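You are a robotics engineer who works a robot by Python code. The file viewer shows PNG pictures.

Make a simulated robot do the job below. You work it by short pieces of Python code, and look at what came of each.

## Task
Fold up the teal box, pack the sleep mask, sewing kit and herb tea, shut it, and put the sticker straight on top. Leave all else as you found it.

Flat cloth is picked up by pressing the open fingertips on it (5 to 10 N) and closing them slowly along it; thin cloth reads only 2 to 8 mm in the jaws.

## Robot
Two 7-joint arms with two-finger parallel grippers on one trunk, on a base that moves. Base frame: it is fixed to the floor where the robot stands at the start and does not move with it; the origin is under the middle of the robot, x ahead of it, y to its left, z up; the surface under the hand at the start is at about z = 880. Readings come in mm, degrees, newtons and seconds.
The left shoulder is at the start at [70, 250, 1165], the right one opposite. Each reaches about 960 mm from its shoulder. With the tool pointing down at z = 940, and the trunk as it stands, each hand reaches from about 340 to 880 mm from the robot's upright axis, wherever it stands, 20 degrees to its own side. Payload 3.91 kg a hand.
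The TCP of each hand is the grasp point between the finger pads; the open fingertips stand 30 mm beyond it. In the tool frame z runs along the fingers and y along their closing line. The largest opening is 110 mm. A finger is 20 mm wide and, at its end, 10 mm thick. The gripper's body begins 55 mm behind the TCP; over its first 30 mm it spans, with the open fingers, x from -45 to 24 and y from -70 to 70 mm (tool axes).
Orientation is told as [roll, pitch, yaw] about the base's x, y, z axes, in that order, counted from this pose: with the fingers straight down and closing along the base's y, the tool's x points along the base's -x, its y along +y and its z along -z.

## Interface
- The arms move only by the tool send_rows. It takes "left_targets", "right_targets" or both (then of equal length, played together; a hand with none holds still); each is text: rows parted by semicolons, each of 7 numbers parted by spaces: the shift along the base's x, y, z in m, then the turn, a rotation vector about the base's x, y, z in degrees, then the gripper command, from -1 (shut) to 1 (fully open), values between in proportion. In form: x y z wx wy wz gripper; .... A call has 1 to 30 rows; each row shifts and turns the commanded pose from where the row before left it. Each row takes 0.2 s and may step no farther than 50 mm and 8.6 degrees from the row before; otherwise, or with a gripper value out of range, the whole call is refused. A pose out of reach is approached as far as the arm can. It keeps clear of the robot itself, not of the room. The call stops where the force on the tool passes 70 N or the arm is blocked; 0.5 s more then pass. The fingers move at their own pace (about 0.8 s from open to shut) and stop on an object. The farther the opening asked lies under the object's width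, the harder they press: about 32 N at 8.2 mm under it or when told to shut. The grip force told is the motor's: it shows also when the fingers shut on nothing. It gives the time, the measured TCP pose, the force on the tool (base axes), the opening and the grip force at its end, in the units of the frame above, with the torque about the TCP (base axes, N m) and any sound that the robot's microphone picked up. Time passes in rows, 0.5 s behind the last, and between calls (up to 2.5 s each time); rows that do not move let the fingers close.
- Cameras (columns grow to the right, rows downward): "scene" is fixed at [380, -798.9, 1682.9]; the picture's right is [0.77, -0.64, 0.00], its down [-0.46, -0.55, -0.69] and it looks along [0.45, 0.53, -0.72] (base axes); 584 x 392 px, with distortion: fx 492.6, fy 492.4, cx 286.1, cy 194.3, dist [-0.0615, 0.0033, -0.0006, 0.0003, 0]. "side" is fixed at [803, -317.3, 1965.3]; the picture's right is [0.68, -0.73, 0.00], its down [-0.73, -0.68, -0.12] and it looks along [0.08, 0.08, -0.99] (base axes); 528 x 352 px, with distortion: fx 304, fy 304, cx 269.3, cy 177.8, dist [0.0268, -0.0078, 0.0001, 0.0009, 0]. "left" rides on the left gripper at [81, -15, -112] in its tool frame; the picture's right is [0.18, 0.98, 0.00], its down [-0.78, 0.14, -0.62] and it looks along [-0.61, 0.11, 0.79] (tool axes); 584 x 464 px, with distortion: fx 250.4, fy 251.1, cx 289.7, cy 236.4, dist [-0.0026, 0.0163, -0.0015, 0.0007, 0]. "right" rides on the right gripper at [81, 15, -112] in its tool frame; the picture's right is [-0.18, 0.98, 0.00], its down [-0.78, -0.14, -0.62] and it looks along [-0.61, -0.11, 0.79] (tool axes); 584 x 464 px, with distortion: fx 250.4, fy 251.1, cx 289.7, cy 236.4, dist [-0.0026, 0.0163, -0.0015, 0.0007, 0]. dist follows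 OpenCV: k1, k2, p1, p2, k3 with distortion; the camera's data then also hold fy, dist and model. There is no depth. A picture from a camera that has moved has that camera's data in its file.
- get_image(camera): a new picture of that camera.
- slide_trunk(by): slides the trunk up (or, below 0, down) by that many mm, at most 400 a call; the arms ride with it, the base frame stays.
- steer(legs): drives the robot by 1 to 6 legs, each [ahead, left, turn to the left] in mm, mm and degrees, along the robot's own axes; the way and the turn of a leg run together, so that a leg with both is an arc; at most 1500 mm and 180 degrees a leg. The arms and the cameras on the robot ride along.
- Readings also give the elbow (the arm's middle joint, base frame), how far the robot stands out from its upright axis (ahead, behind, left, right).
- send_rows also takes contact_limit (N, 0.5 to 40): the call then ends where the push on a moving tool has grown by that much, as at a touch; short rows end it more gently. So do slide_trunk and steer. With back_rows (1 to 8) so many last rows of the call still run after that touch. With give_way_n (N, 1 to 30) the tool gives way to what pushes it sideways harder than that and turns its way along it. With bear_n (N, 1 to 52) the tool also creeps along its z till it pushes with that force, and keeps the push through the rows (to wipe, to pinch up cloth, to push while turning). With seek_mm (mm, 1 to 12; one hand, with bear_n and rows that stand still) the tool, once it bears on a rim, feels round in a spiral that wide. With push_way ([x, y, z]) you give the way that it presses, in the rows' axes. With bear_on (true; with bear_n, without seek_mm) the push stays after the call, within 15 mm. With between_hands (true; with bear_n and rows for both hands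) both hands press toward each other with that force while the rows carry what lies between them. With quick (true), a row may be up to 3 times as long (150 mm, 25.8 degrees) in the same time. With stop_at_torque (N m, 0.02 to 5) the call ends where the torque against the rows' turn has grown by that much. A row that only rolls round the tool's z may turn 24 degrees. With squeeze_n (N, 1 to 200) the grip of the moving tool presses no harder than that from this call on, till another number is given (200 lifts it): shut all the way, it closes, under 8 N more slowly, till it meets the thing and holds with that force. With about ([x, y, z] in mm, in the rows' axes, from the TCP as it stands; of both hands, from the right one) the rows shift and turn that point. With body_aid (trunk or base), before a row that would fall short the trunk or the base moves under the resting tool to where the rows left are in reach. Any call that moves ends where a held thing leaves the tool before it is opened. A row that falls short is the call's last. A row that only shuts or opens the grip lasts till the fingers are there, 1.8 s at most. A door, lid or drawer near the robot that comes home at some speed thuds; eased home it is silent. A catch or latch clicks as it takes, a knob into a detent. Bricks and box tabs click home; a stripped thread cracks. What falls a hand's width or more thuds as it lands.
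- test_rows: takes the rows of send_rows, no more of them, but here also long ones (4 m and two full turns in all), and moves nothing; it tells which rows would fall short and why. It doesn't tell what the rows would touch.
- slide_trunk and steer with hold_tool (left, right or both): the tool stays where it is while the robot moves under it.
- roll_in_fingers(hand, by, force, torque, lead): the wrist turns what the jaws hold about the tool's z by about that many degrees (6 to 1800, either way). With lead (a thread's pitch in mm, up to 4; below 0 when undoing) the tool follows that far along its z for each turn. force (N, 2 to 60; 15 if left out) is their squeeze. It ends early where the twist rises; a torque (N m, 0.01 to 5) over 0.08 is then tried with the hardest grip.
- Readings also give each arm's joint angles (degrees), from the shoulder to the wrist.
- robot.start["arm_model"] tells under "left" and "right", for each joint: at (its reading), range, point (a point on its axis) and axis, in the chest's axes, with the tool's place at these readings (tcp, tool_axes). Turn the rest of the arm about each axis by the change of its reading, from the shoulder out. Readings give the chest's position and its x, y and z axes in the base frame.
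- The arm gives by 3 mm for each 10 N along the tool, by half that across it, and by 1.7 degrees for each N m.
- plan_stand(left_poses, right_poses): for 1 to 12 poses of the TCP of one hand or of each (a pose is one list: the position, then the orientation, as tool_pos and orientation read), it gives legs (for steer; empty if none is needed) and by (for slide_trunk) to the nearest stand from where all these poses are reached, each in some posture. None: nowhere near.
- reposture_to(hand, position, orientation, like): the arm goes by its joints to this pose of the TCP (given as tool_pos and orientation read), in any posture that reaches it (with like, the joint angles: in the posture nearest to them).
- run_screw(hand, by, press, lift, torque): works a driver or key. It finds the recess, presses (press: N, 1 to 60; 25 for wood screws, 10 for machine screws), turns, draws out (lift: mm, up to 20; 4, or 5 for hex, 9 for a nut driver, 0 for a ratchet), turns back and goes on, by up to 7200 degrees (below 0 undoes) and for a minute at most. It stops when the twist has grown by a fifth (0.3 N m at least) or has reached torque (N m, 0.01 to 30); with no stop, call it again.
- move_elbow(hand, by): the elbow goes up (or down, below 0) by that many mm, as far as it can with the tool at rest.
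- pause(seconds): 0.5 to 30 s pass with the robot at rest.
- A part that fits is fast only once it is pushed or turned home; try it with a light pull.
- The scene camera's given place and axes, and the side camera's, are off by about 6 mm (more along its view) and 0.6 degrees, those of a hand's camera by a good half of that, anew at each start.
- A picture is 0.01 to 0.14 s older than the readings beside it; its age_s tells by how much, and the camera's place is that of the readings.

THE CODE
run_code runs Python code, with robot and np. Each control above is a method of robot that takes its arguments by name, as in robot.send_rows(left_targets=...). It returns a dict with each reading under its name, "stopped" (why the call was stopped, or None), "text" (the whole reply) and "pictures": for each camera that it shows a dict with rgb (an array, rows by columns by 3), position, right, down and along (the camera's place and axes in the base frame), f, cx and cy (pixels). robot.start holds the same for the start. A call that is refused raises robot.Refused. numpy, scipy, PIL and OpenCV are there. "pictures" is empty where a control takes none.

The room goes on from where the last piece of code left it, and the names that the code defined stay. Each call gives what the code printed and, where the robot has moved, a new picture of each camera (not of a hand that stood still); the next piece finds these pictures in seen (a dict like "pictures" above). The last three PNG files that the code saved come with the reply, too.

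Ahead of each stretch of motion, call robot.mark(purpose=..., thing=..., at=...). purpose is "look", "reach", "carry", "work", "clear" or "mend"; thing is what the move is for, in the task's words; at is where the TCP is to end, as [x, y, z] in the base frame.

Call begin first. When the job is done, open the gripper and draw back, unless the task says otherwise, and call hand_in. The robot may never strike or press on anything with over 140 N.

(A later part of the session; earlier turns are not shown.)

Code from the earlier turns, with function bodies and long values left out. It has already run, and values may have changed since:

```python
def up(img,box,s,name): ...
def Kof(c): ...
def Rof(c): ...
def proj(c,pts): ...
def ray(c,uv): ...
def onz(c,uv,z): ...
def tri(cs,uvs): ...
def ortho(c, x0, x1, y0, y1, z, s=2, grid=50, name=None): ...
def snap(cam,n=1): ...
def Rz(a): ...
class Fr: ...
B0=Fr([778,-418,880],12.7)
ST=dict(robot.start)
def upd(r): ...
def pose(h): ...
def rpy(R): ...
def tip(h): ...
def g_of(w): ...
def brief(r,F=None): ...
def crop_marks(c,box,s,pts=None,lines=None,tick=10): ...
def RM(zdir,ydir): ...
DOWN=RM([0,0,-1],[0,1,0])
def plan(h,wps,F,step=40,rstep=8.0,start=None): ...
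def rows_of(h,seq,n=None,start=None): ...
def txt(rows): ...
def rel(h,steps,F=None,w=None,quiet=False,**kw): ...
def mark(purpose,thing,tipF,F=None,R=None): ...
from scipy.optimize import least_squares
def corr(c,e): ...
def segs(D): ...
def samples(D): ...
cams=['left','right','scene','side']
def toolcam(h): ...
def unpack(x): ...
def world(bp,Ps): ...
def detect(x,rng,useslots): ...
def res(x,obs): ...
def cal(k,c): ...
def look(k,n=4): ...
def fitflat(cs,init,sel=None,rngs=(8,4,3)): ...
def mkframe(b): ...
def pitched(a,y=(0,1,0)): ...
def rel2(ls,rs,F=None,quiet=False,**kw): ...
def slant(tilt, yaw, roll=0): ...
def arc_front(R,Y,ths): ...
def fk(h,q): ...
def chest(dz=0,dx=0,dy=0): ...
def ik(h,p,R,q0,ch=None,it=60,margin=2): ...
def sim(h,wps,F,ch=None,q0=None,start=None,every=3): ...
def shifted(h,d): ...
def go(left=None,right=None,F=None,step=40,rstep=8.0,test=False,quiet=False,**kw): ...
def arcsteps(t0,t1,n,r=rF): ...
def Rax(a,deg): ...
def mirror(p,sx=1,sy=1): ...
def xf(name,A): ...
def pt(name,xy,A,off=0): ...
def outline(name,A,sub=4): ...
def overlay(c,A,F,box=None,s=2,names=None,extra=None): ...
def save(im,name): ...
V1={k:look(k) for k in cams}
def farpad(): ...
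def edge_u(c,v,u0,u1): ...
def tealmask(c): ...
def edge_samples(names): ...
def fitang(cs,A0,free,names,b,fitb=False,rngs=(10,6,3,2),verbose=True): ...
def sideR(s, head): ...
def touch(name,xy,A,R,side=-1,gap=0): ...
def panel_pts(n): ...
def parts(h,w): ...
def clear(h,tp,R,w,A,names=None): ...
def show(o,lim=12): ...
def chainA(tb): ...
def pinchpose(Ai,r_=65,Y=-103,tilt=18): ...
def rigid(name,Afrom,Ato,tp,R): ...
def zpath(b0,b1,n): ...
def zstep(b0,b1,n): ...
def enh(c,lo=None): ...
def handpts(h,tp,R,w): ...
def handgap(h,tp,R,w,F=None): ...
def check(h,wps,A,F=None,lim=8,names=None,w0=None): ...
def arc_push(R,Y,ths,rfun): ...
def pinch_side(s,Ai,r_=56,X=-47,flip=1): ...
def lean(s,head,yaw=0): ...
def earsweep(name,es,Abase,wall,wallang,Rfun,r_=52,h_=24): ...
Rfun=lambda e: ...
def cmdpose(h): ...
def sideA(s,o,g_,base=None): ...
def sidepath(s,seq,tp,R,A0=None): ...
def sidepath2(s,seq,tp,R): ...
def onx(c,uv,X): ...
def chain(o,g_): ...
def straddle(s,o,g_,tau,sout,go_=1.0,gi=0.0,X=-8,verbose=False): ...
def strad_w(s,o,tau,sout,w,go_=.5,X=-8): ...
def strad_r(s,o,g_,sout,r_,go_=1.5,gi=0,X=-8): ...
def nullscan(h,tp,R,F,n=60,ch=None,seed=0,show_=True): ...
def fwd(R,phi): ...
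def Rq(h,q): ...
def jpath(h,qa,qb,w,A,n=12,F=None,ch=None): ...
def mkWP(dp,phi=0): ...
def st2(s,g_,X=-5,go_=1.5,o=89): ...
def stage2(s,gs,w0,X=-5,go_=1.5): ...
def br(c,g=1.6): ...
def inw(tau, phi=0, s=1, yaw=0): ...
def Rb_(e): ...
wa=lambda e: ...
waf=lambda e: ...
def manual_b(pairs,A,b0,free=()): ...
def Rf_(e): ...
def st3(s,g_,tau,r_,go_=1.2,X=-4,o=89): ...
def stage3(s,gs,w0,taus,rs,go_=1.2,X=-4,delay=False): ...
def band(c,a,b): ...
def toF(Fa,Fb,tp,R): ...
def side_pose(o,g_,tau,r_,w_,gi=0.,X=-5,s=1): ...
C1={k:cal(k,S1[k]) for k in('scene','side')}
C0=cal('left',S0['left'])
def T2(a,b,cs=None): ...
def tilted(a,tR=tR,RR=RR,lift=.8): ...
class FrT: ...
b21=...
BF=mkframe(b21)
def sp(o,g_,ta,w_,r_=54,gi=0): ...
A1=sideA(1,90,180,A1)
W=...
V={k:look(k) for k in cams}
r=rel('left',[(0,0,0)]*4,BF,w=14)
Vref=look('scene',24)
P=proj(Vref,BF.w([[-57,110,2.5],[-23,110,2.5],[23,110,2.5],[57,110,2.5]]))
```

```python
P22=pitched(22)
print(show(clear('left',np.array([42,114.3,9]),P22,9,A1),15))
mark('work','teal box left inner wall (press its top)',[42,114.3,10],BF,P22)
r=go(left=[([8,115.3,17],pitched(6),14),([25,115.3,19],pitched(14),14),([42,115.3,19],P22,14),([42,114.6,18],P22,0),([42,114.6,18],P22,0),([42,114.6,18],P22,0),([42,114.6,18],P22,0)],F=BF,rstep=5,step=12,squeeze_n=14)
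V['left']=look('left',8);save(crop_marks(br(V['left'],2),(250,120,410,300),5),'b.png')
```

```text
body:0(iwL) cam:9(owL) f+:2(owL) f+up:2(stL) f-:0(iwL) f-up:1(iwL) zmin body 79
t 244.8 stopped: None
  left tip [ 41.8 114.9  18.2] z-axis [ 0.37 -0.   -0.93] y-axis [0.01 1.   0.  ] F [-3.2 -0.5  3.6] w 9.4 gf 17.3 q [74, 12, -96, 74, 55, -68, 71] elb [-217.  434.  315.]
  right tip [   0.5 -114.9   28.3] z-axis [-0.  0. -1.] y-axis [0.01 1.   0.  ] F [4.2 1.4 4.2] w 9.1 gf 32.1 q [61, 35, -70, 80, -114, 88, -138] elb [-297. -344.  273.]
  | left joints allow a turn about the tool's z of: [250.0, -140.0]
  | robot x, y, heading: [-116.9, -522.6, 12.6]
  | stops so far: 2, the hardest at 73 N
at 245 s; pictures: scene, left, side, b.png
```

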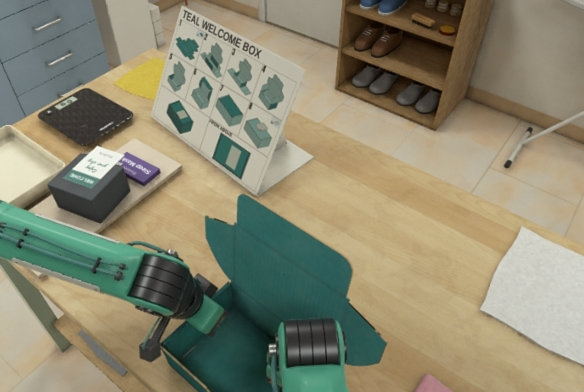

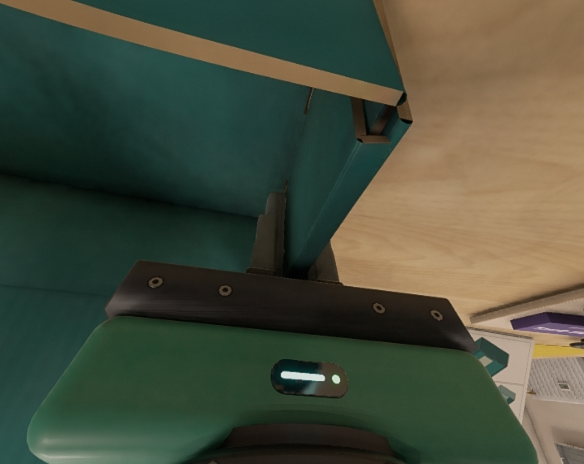

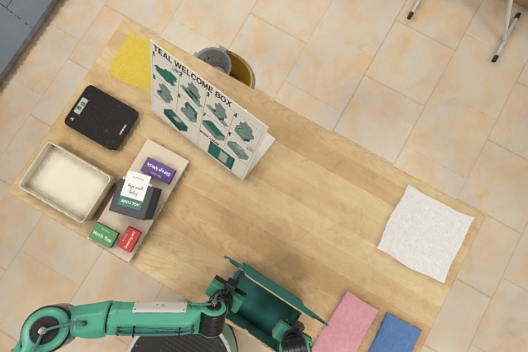

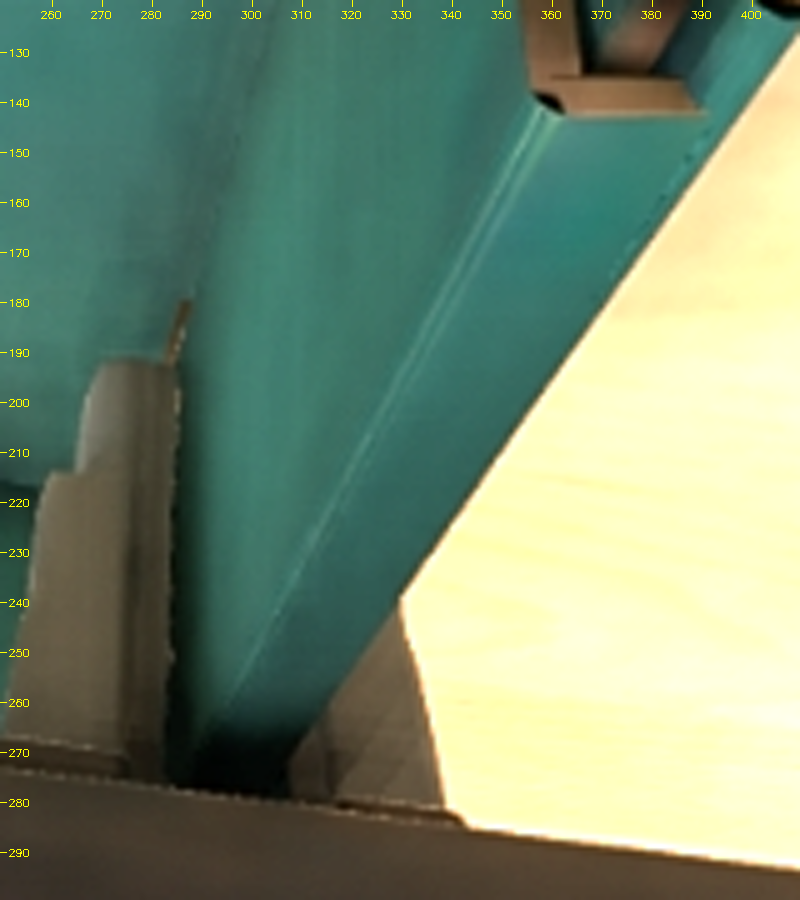

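```python
Vpre=V['left']
r=go(left=[([42,114.6,-2],P22,0,2)],F=BF,contact_limit=30)
print(np.array(r['left_moment'])@BF.R);print(r['text'][-150:])
V['left']=look('left',8)
save(crop_marks(br(Vpre,2),(290,70,430,170),7),'a.png')
save(crop_marks(br(V['left'],2),(270,70,450,230),6),'b.png')
Vs2=look('scene',24);save(crop_marks(br(Vs2,2.2),(150,290,250,385),8),'c.png')
```

```text
t 247.0 stopped: None
  left tip [ 40.6 114.6  10.3] z-axis [ 0.37 -0.   -0.93] y-axis [-0.  1. -0.] F [-3.9  2.6 23.6] w 10.0 gf 12.3 q [73, 11, -96, 73, 55, -68, 71] elb [-218.  429.  308.]
  right tip [   0.3 -115.1   28.3] z-axis [-0.  0. -1.] y-axis [0.01 1.   0.  ] F [6.9 1.3 3.1] w 9.1 gf 32.1 q [61, 35, -70, 79, -114, 88, -138] elb [-294. -342.  272.]
  | left joints allow a turn about the tool's z of: [250.0, -140.0]
  | robot x, y, heading: [-116.9, -522.6, 12.6]
  | heard: click, click
  | stops so far: 2, the hardest at 73 N
[-0.19534273  0.32839187 -0.4       ]
.1]
chest axes: [[0.9772, 0.2125, -0.0025], [-0.2125, 0.9772, 0.0002], [0.0025, 0.0004, 1.0]]
heard: click, click
stops so far: 2, the hardest at 73 N
at 247 s; pictures: scene, left, side, a.png, b.png, c.png
```

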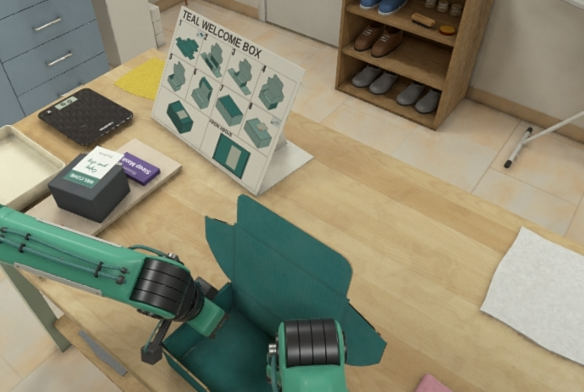

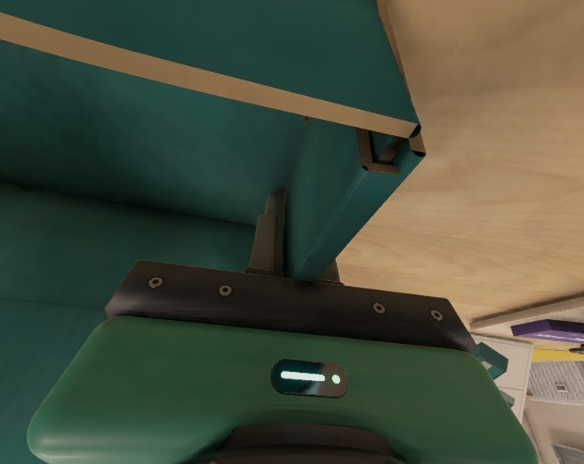

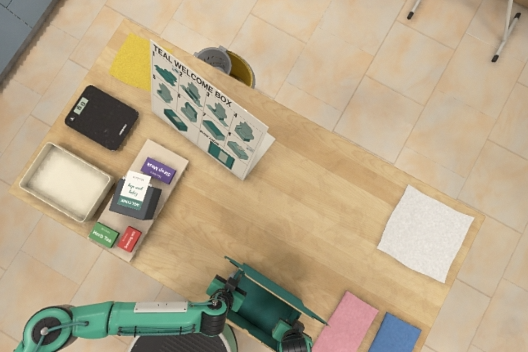

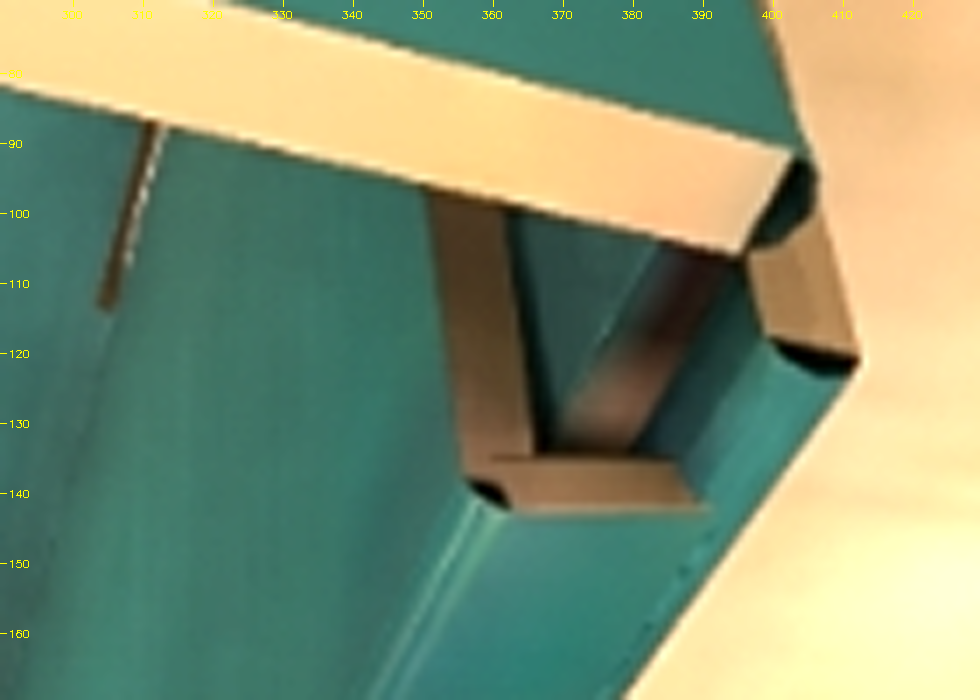

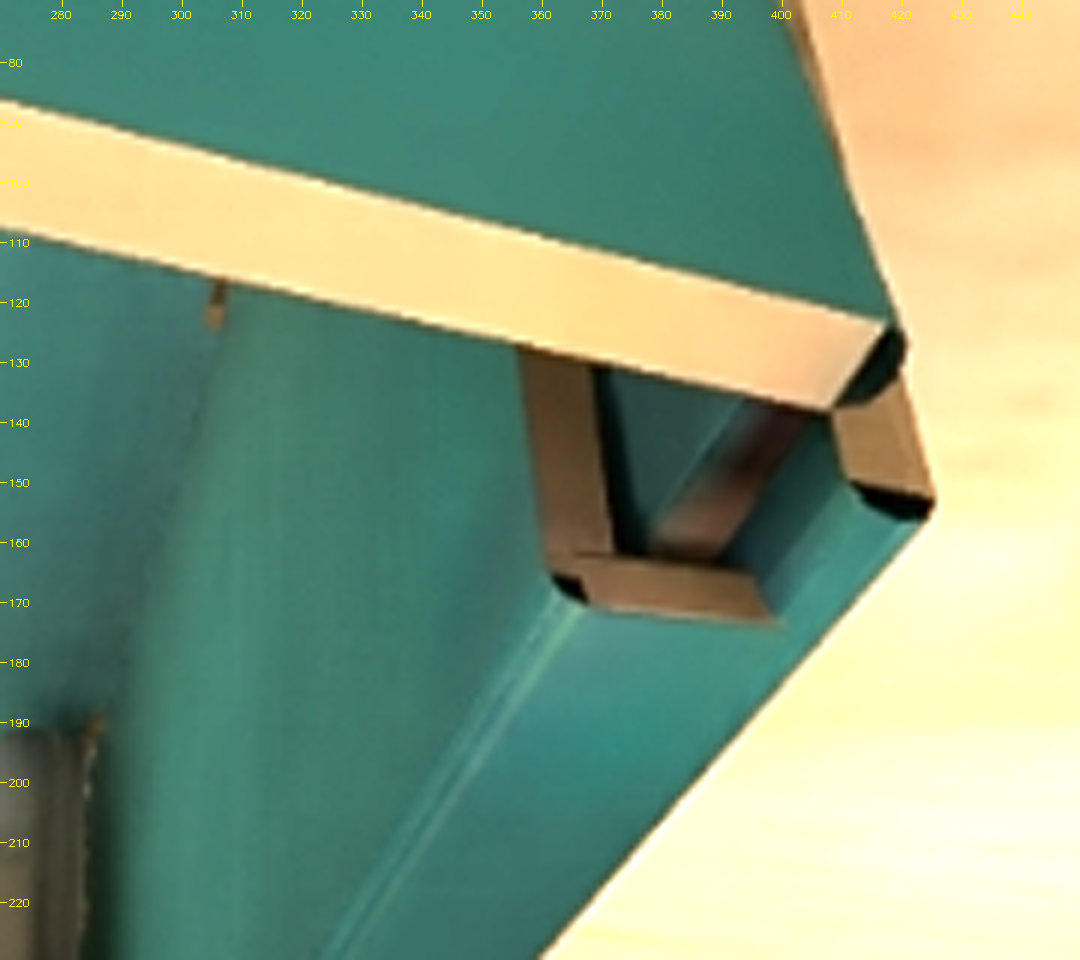

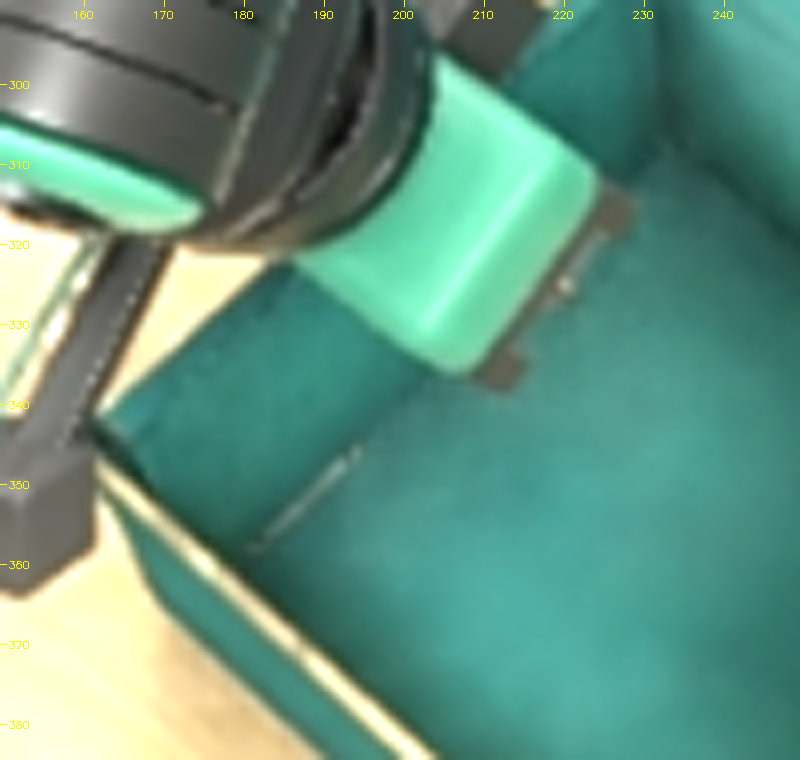

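```python
V.update({k:look(k) for k in('scene','side','right')})
NM2=['lid','tuck','duL','duR','back','front','owL','owR']
Ax,b22=fitang([V['scene'],V['side'],V['left'],V['right']],A1,['back','lid','front'],NM2,b21+[3,0,-1],fitb=True)
F=mkframe(b22)
for c,pts in((Vpre,[(362,142.3),(391,142.3),(361,135),(386,135.3),(400,118),(412,121)]),(V['left'],[(368,171),(400,174),(366,162),(395,164.5),(412,150),(425.5,153)])):
    c=F.cam(c);print('cam',c['position'].round(1))
    print([onx(c,uv,-74 if i<4 else -77.5)[0,1:].round(1).tolist() for i,uv in enumerate(pts)])
print(list(ST.keys())[-6:])
save(crop_marks(br(look('right',12),2.5),(230,40,330,200),6),'a.png')
```

```text
{'back': 86.2, 'lid': -2.2, 'front': 86.3} [-227.2  -28.6   -2.5] n 153 med 0.2
cam [-101.6   96.2  119.4]
[[112.1, 81.5], [117.9, 79.7], [112.0, 79.5], [117.1, 78.0], [117.9, 77.5], [120.2, 77.6]]
cam [-99.5  95.3 111. ]
[[110.6, 82.2], [116.0, 81.4], [110.4, 80.3], [115.5, 79.4], [116.0, 79.9], [118.2, 79.9]]
['stops so far', 'stopped in row 13 (right hand)', 'stopped in row 18 (left hand)', 'stopped in row 5 (left hand)', 'right hand out of reach, approached as far as the arm can', 'heard']
at 247 s; pictures: a.png
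```

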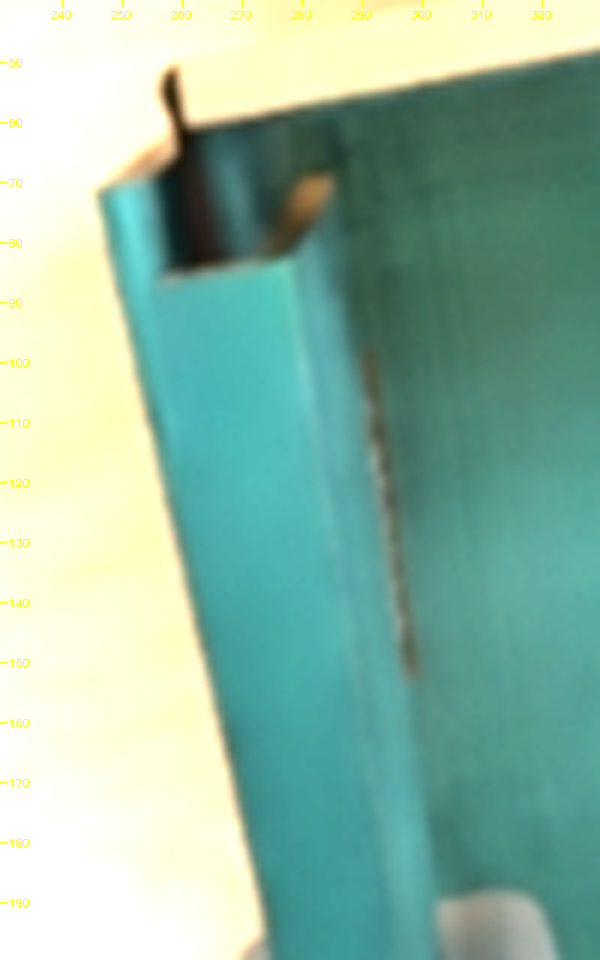

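```python
BF=F;A1=Ax
r=rel('left',[(0,0,0)]*3+[(0,0,-1.5),(0,0,0)],BF,w=14)
print(np.array(r['left_moment'])@BF.R)
V['left']=look('left',8)
save(crop_marks(br(V['left'],2),(290,90,450,230),7),'b.png')
```

```text
t 250.1 stopped: None
  left tip [ 31.4 116.4   7.4] z-axis [ 0.35  0.02 -0.94] y-axis [-0.04  1.    0.  ] F [ 3.6  1.4 22.1] w 13.8 gf 0.0 q [72, 11, -95, 72, 56, -68, 70] elb [-238.  418.  308.]
  right tip [  -2.4 -115.3   28. ] z-axis [-0.  0. -1.] y-axis [-0.03  1.    0.  ] F [3.8 0.7 4.7] w 9.1 gf 32.2 q [61, 35, -70, 80, -114, 88, -139] elb [-288. -353.  270.]
  | left joints allow a turn about the tool's z of: [250.0, -140.0]
  | robot x, y, heading: [-116.9, -522.6, 12.6]
  | stops so far: 2, the hardest at 73 N
[-0.09533489  1.05342834 -0.01      ]
at 250 s; pictures: scene, left, side, b.png
```

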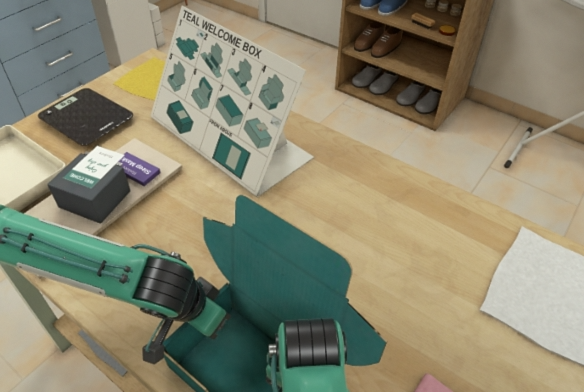

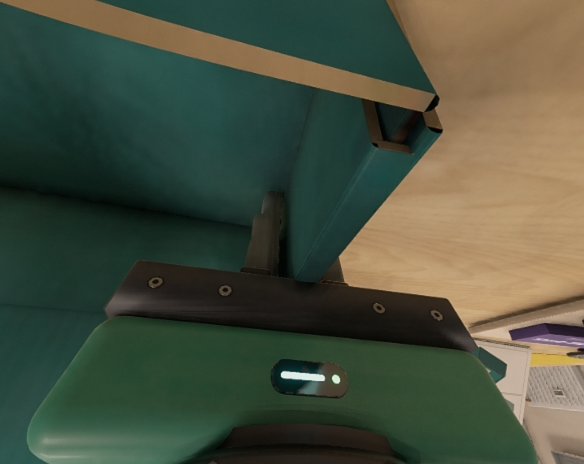

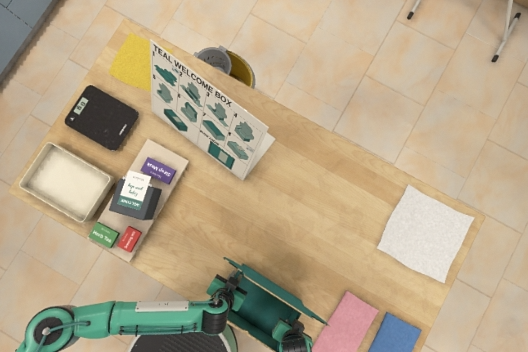

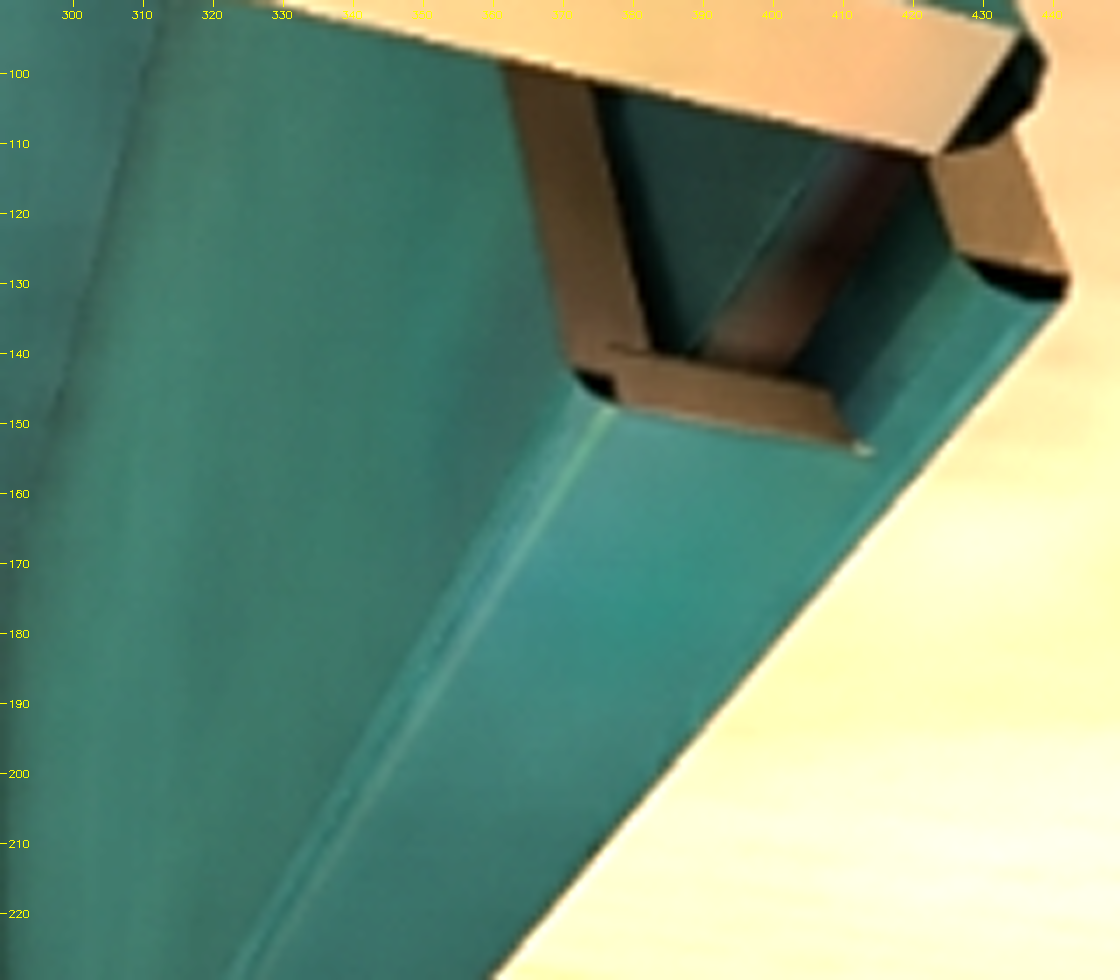

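```python
V.update({k:look(k) for k in('scene','side','right')})
Ax,b22=fitang([V['scene'],V['side'],V['left'],V['right']],A1,['back','lid','front'],NM2,b22+[-1,0,1],fitb=True)
BF=mkframe(b22);A1=Ax;print(BF.l(tip('left')).round(1),BF.l(tip('right')).round(1))
mark('clear','teal box left wall',BF.l(tip('left'))+[0,0,8],BF,P22)
r=rel('left',[(0,0,7),(0,0,7),(0,0,5)],BF,w=22,quiet=True);print(r.get('heard'))
tR=BF.l(tip('right'));Y0=tR[1]
mark('work','teal box right inner wall (press its top)',[40,Y0,9],BF,P22)
r=go(right=[([tR[0],Y0,28],DOWN,20),([8,Y0,26],pitched(6),20),([24,Y0,22],pitched(14),20),([40,Y0,19],P22,20),([40,Y0,18],P22,0),([40,Y0,18],P22,0),([40,Y0,18],P22,0),([40,Y0,18],P22,0)],F=BF,rstep=5,step=12,squeeze_n=12)
Vpre=look('right',8);save(crop_marks(br(Vpre,2),(160,70,320,230),6),'b.png')
```

```text
{'back': 86.1, 'lid': -2.0, 'front': 86.4} [-229.2  -30.1   -1.7] n 142 med 0.17
[ 34.9 117.4   7.4] [  -2.1 -113.8   28. ]
None
t 253.5 stopped: None
  left tip [ 34.  116.5  16.6] z-axis [ 0.38  0.02 -0.93] y-axis [-0.04  1.    0.01] F [ 0.7  0.3 -0.2] w 21.7 gf 0.1 q [73, 12, -95, 74, 54, -69, 72] elb [-229.  427.  312.]
  right tip [  39.8 -115.    17. ] z-axis [ 0.38  0.   -0.93] y-axis [-0.  1.  0.] F [-0.2 -0.4 -0.3] w 9.2 gf 10.5 q [57, 39, -71, 87, -132, 71, -130] elb [-315. -370.  259.]
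  | right joints allow a turn about the tool's z of: [330.0, -50.0]
  | robot x, y, heading: [-116.9, -522.7, 12.6]
  | stops so far: 2, the hardest at 73 N
at 254 s; pictures: scene, right, left, side, b.png
```

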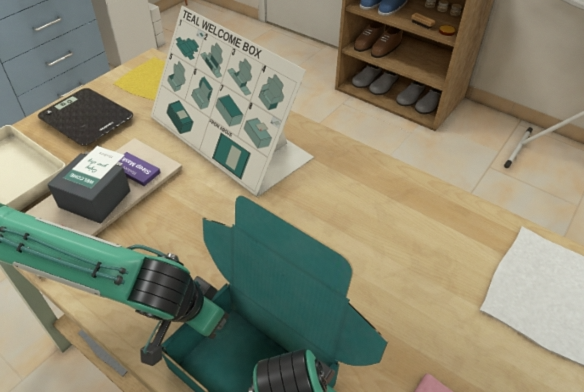

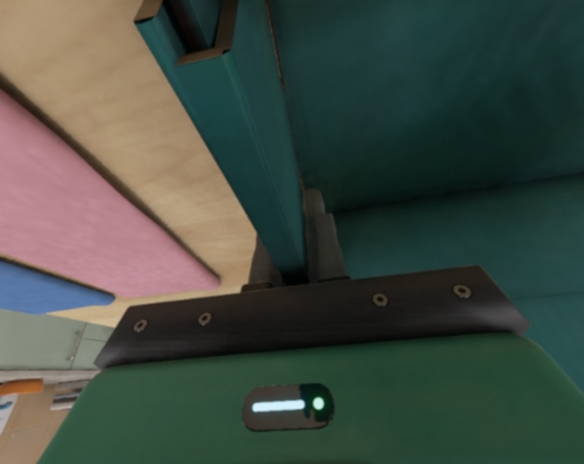

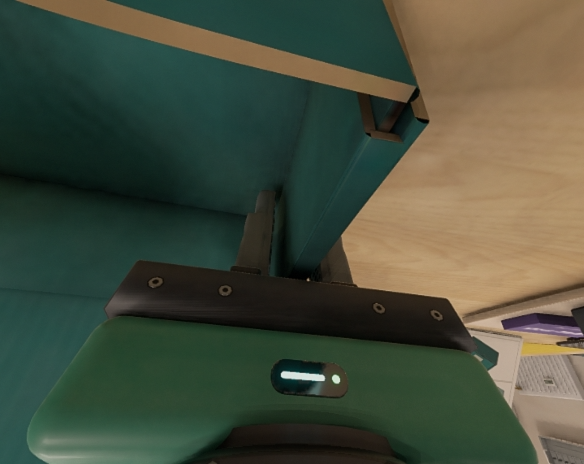

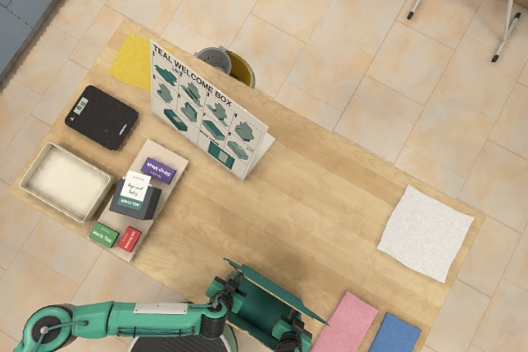

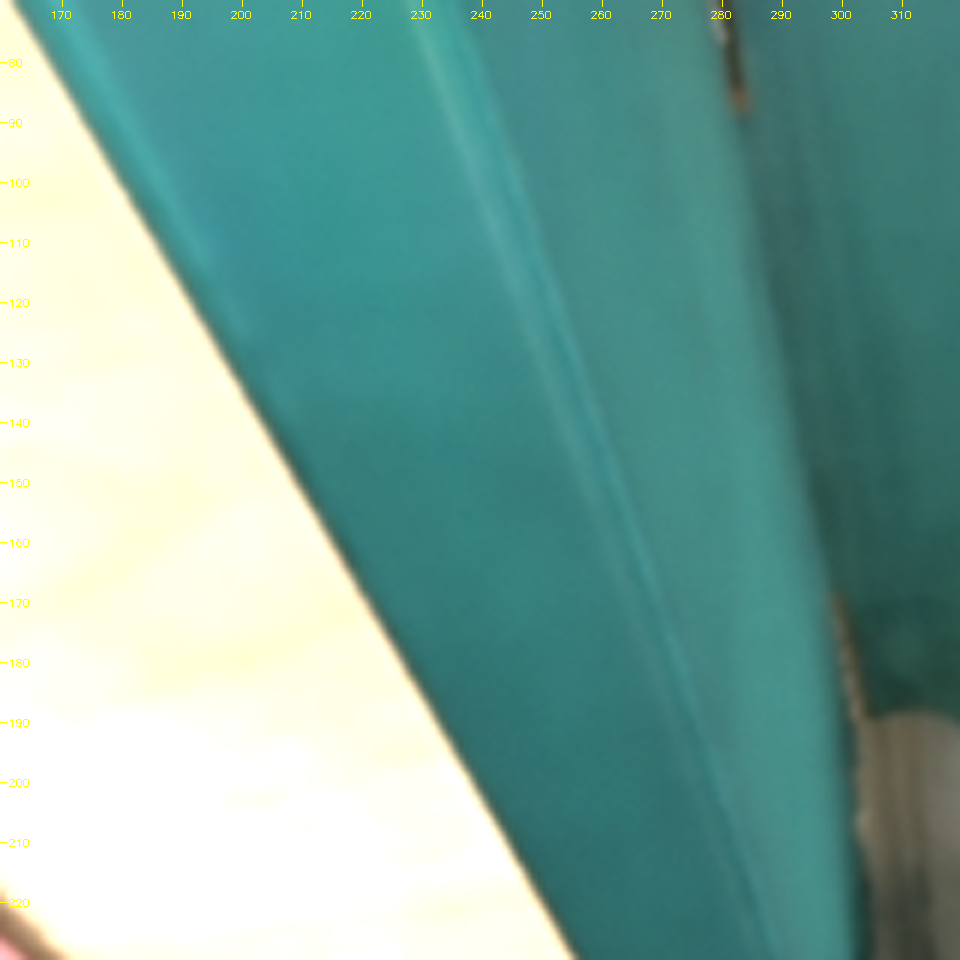

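```python
V={k:look(k) for k in cams}
save(crop_marks(br(Vpre,2),(120,0,300,110),6),'b.png')
save(overlay(br(V['right'],1.5),A1,BF,s=2),'a.png')
c=BF.cam(Vpre);print(c['position'].round(1),BF.cam(V['left'])['position'].round(1))
```

```text
[ -86.9 -103.9  111.6] [-100.1   96.   116.2]
at 254 s; pictures: b.png, a.png
```

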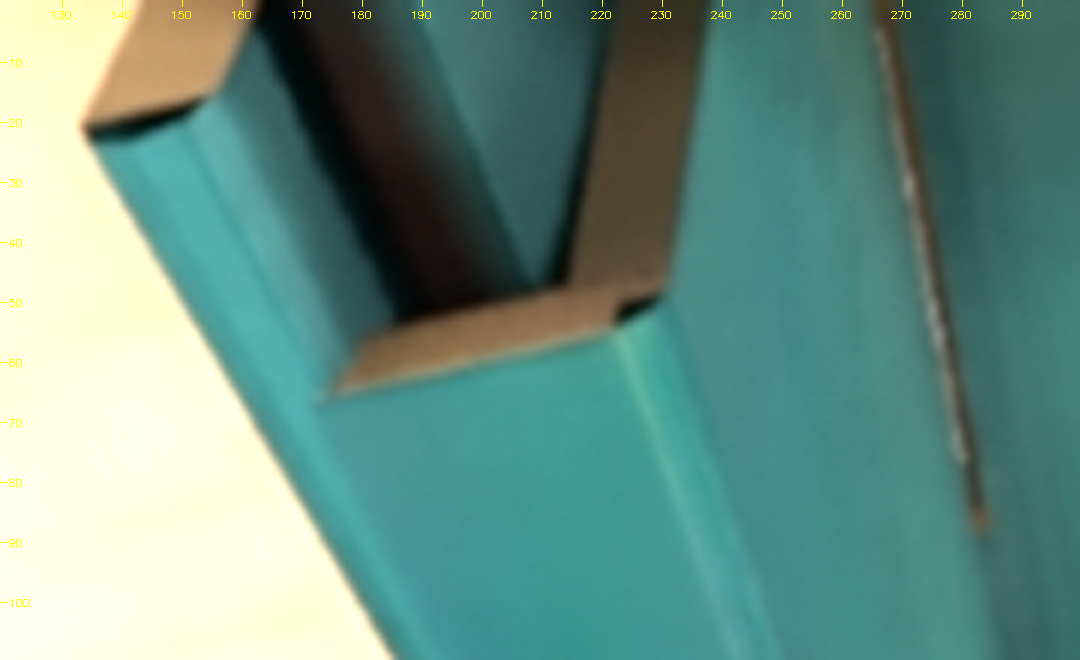

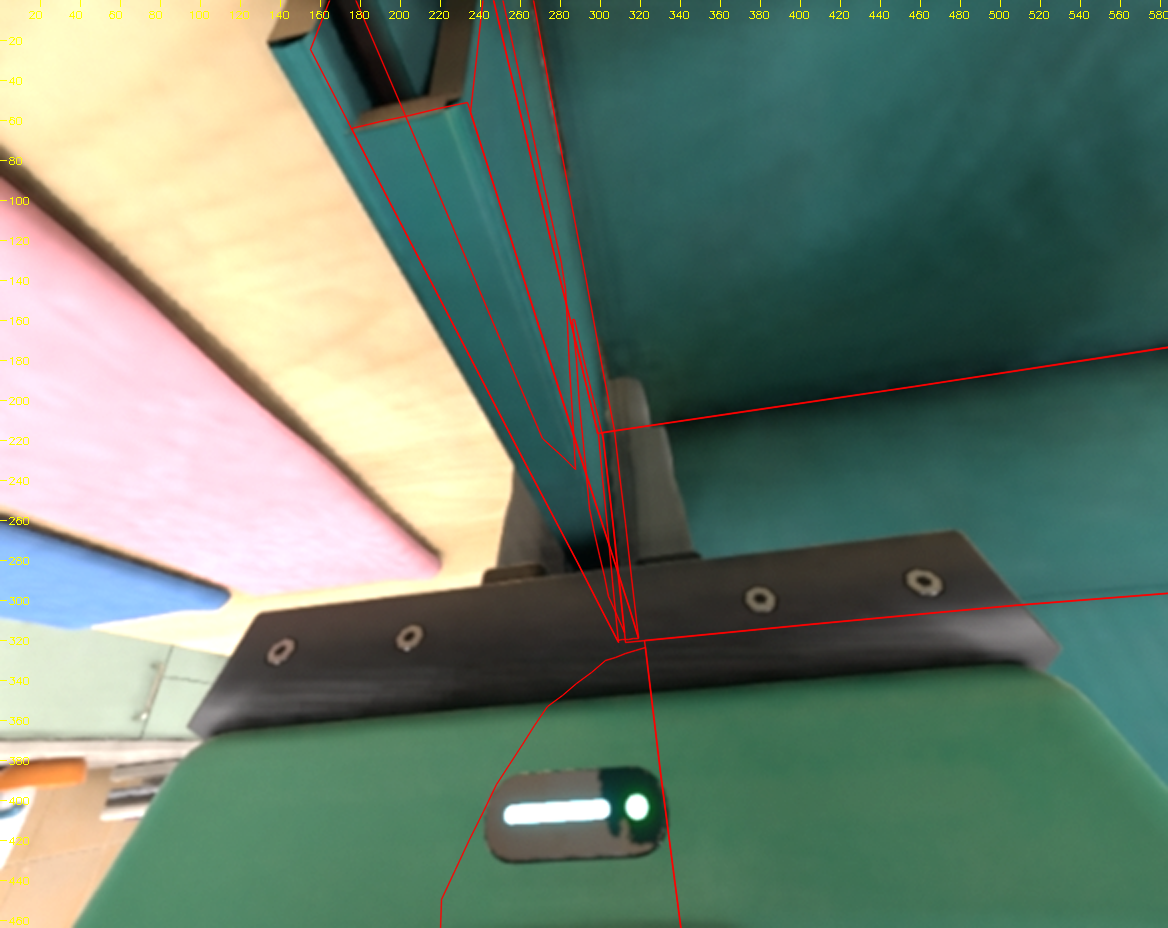

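```python
r=go(right=[([40,Y0,4],P22,0,2.5)],F=BF,contact_limit=30)
r=rel('right',[(0,0,0)]*2+[(0,0,-2),(0,0,-2),(0,0,0)],BF,w=14)
print(np.array(r['right_moment'])@BF.R)
V['right']=look('right',8)
save(overlay(br(V['right'],2),A1,BF,box=(100,0,320,160),s=5,names=['stR','front']),'b.png')
```

```text
t 255.0 stopped: None
  left tip [ 33.5 116.7  16.7] z-axis [ 0.38  0.02 -0.93] y-axis [-0.04  1.    0.01] F [ 1.1 -0.5  0.8] w 21.7 gf 0.0 q [73, 11, -95, 74, 54, -69, 72] elb [-231.  429.  310.]
  right tip [  41.3 -112.9   11.6] z-axis [ 0.38  0.   -0.93] y-axis [-0.01  1.    0.  ] F [ 1.8 -2.1 13.3] w 9.3 gf 10.7 q [57, 38, -72, 86, -132, 70, -130] elb [-315. -366.  258.]
  | right joints allow a turn about the tool's z of: [330.0, -50.0]
  | robot x, y, heading: [-116.9, -522.7, 12.6]
  | stops so far: 2, the hardest at 73 N
t 256.6 stopped: None
  left tip [ 33.2 117.   15.6] z-axis [ 0.38  0.02 -0.93] y-axis [-0.04  1.    0.  ] F [-0.2  0.4 -0.3] w 21.7 gf 0.0 q [73, 11, -95, 74, 54, -69, 72] elb [-231.  429.  310.]
  right tip [  40.5 -114.5    9.9] z-axis [ 0.36  0.   -0.93] y-axis [-0.01  1.    0.  ] F [ 1.5 -1.9 17.1] w 14.3 gf 0.1 q [57, 38, -72, 86, -131, 70, -131] elb [-311. -363.  254.]
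  | right joints allow a turn about the tool's z of: [330.0, -50.0]
  | robot x, y, heading: [-116.9, -522.7, 12.6]
  | stops so far: 2, the hardest at 73 N
[0.06401186 0.80249765 0.        ]
at 257 s; pictures: scene, right, side, b.png
```

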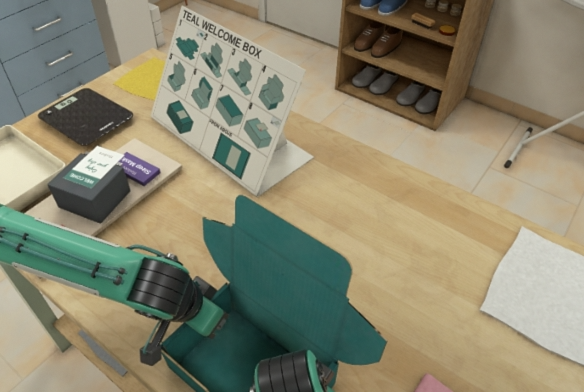

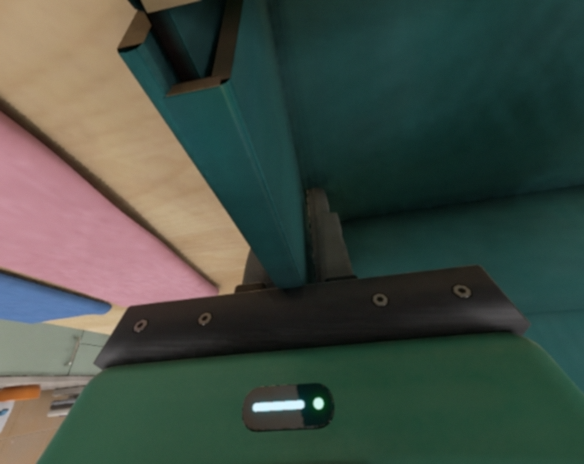

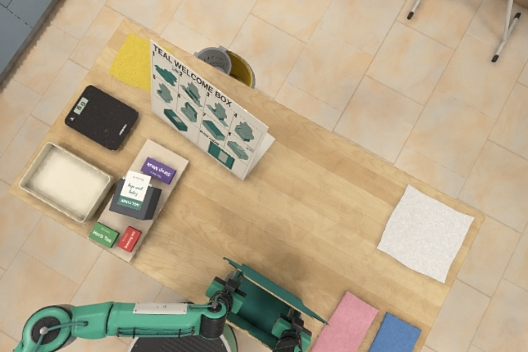

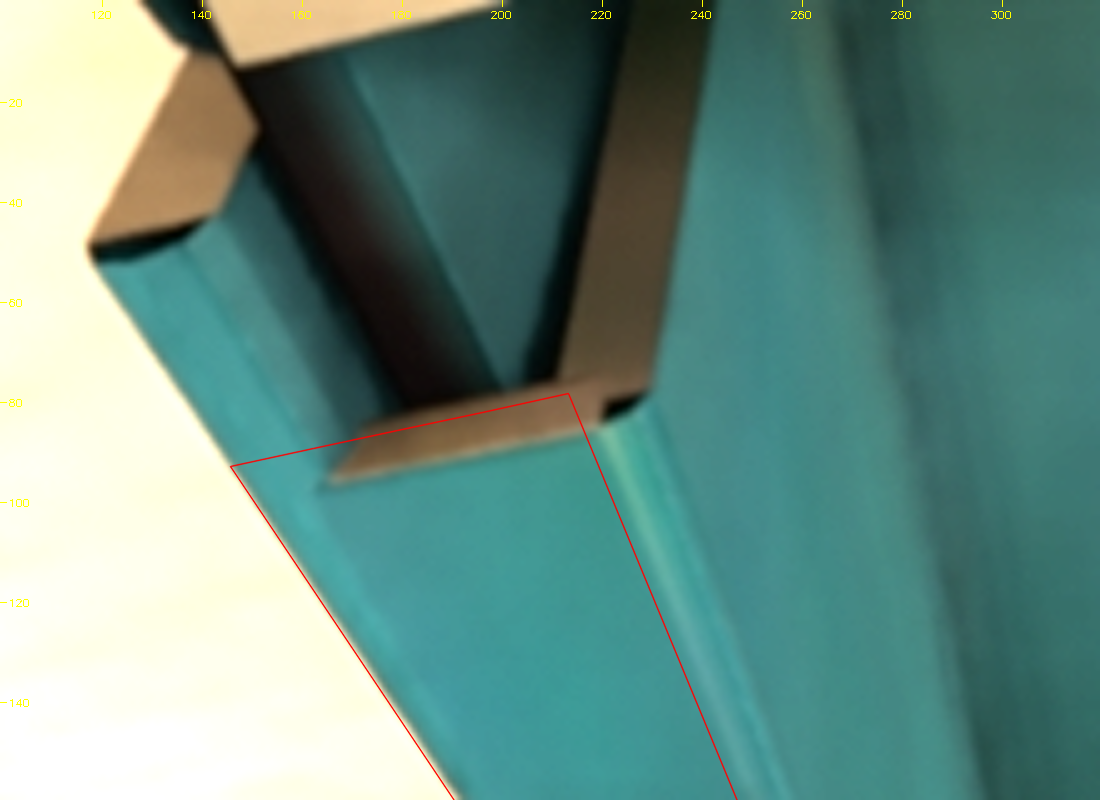

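```python
Vs_=look('side',16)
save(crop_marks(Vs_,(80,145,190,260),9,tick=5),'a.png')
for k in('V1','V2','V3'):
    pass
ims=[crop_marks(globals()[k]['scene'],(0,140,180,275),2,tick=0) for k in('V1','V2','V3')]
save(np.concatenate(ims,1),'b.png')
```

```text
at 257 s; pictures: a.png, b.png
```

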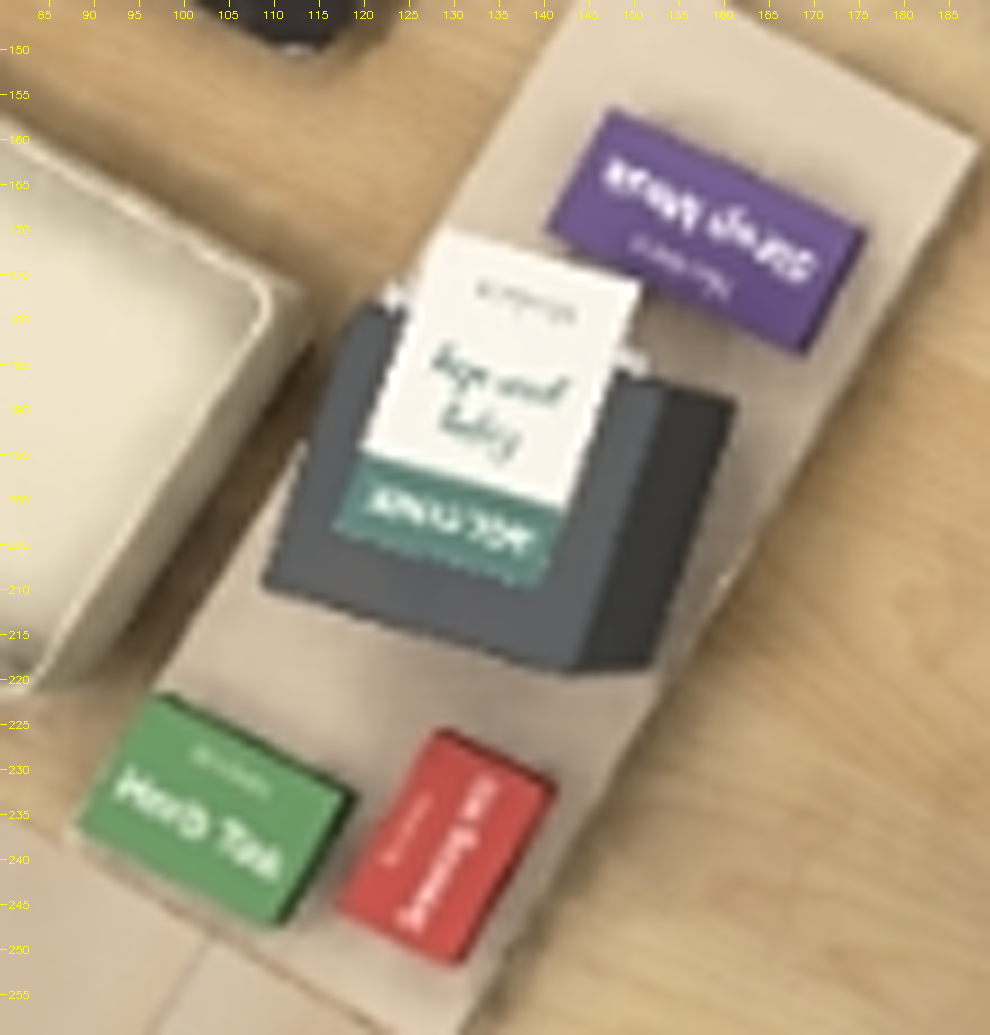

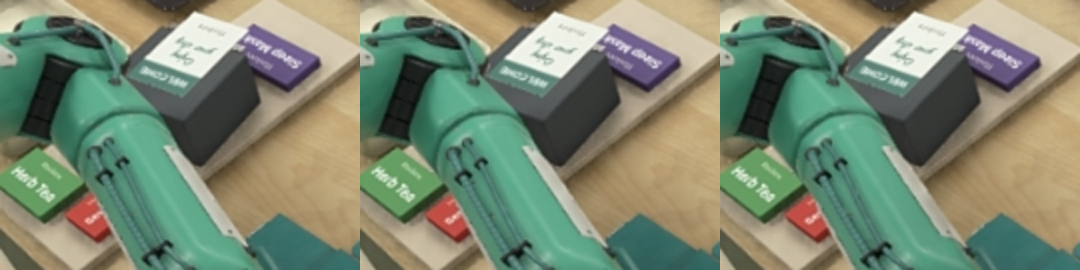

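```python
ZB=12.
def icorn(x,sx,sy,top): 
    c,s=np.cos(np.radians(x[2])),np.sin(np.radians(x[2]));a,b=sx*x[3]/2,sy*x[4]/2
    return np.array([x[0]+c*a-s*b,x[1]+s*a+c*b,ZB+x[5]*top])
def ifit(obs,x0):
    f=lambda x:np.concatenate([proj(c,B0.w(icorn(x,*k)))[0]-uv for c,k,uv in obs]+[[(x[5]-x0[5])*.1]])
    s=least_squares(f,x0);print(s.x.round(1),abs(s.fun).max().round(1));return s.x
def iedges(x): return [B0.w([icorn(x,a,b,t) for a,b in[(1,1),(1,-1),(-1,-1),(-1,1),(1,1)]]) for t in(0,1)]
sc=C1['scene']
IT={}
IT['mask']=ifit([(Vs_,(1,1,1),(147.2,156)),(Vs_,(-1,1,1),(140,169.5)),(Vs_,(1,-1,1),(174.5,169.8)),(Vs_,(-1,-1,1),(167.5,183.7)),(sc,(-1,-1,1),(143.3,182.5)),(sc,(1,-1,1),(159,168.5)),(sc,(-1,-1,0),(144,185.7)),(C0,(-1,-1,1),(315,153)),(C0,(1,-1,1),(317,194.5)),(C0,(1,1,1),(398,187))],[-18,515,5,55,110,12])
IT['kit']=ifit([(Vs_,(1,1,1),(127.5,226)),(Vs_,(1,-1,1),(140.3,232.2)),(Vs_,(-1,-1,1),(129.7,251.8)),(Vs_,(-1,1,1),(116.3,245.3)),(sc,(1,1,1),(61.5,224)),(sc,(1,-1,1),(77.3,235.3)),(sc,(-1,-1,1),(48,258.5)),(sc,(-1,1,1),(32,247)),(sc,(-1,-1,0),(49,261.3))],[-270,472,5,80,48,10])
IT['tea']=ifit([(Vs_,(1,1,1),(96,222)),(Vs_,(1,-1,1),(117.2,233)),(Vs_,(-1,-1,1),(109,247.5)),(Vs_,(-1,1,1),(87.7,236.5)),(sc,(1,-1,1),(42,230.5)),(sc,(-1,-1,1),(20.5,248)),(sc,(-1,-1,0),(22,251.5)),(sc,(1,-1,0),(43.7,234))],[-303,553,5,58,80,12])
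L=sum([iedges(x) for x in IT.values()],[])
save(crop_marks(Vs_,(80,145,190,260),7,lines=L,tick=0),'a.png');save(crop_marks(V1['scene'],(0,140,180,275),5,lines=L,tick=0),'b.png')
```

```text
[-18.1 503.6   3.7  56.4 111.6  11.5] 1.9
[-265.2  461.9    2.9   73.5   50.8   11.1] 0.8
[-296.8  545.3    4.7   54.7   83.6   12.8] 0.9
at 257 s; pictures: a.png, b.png
```

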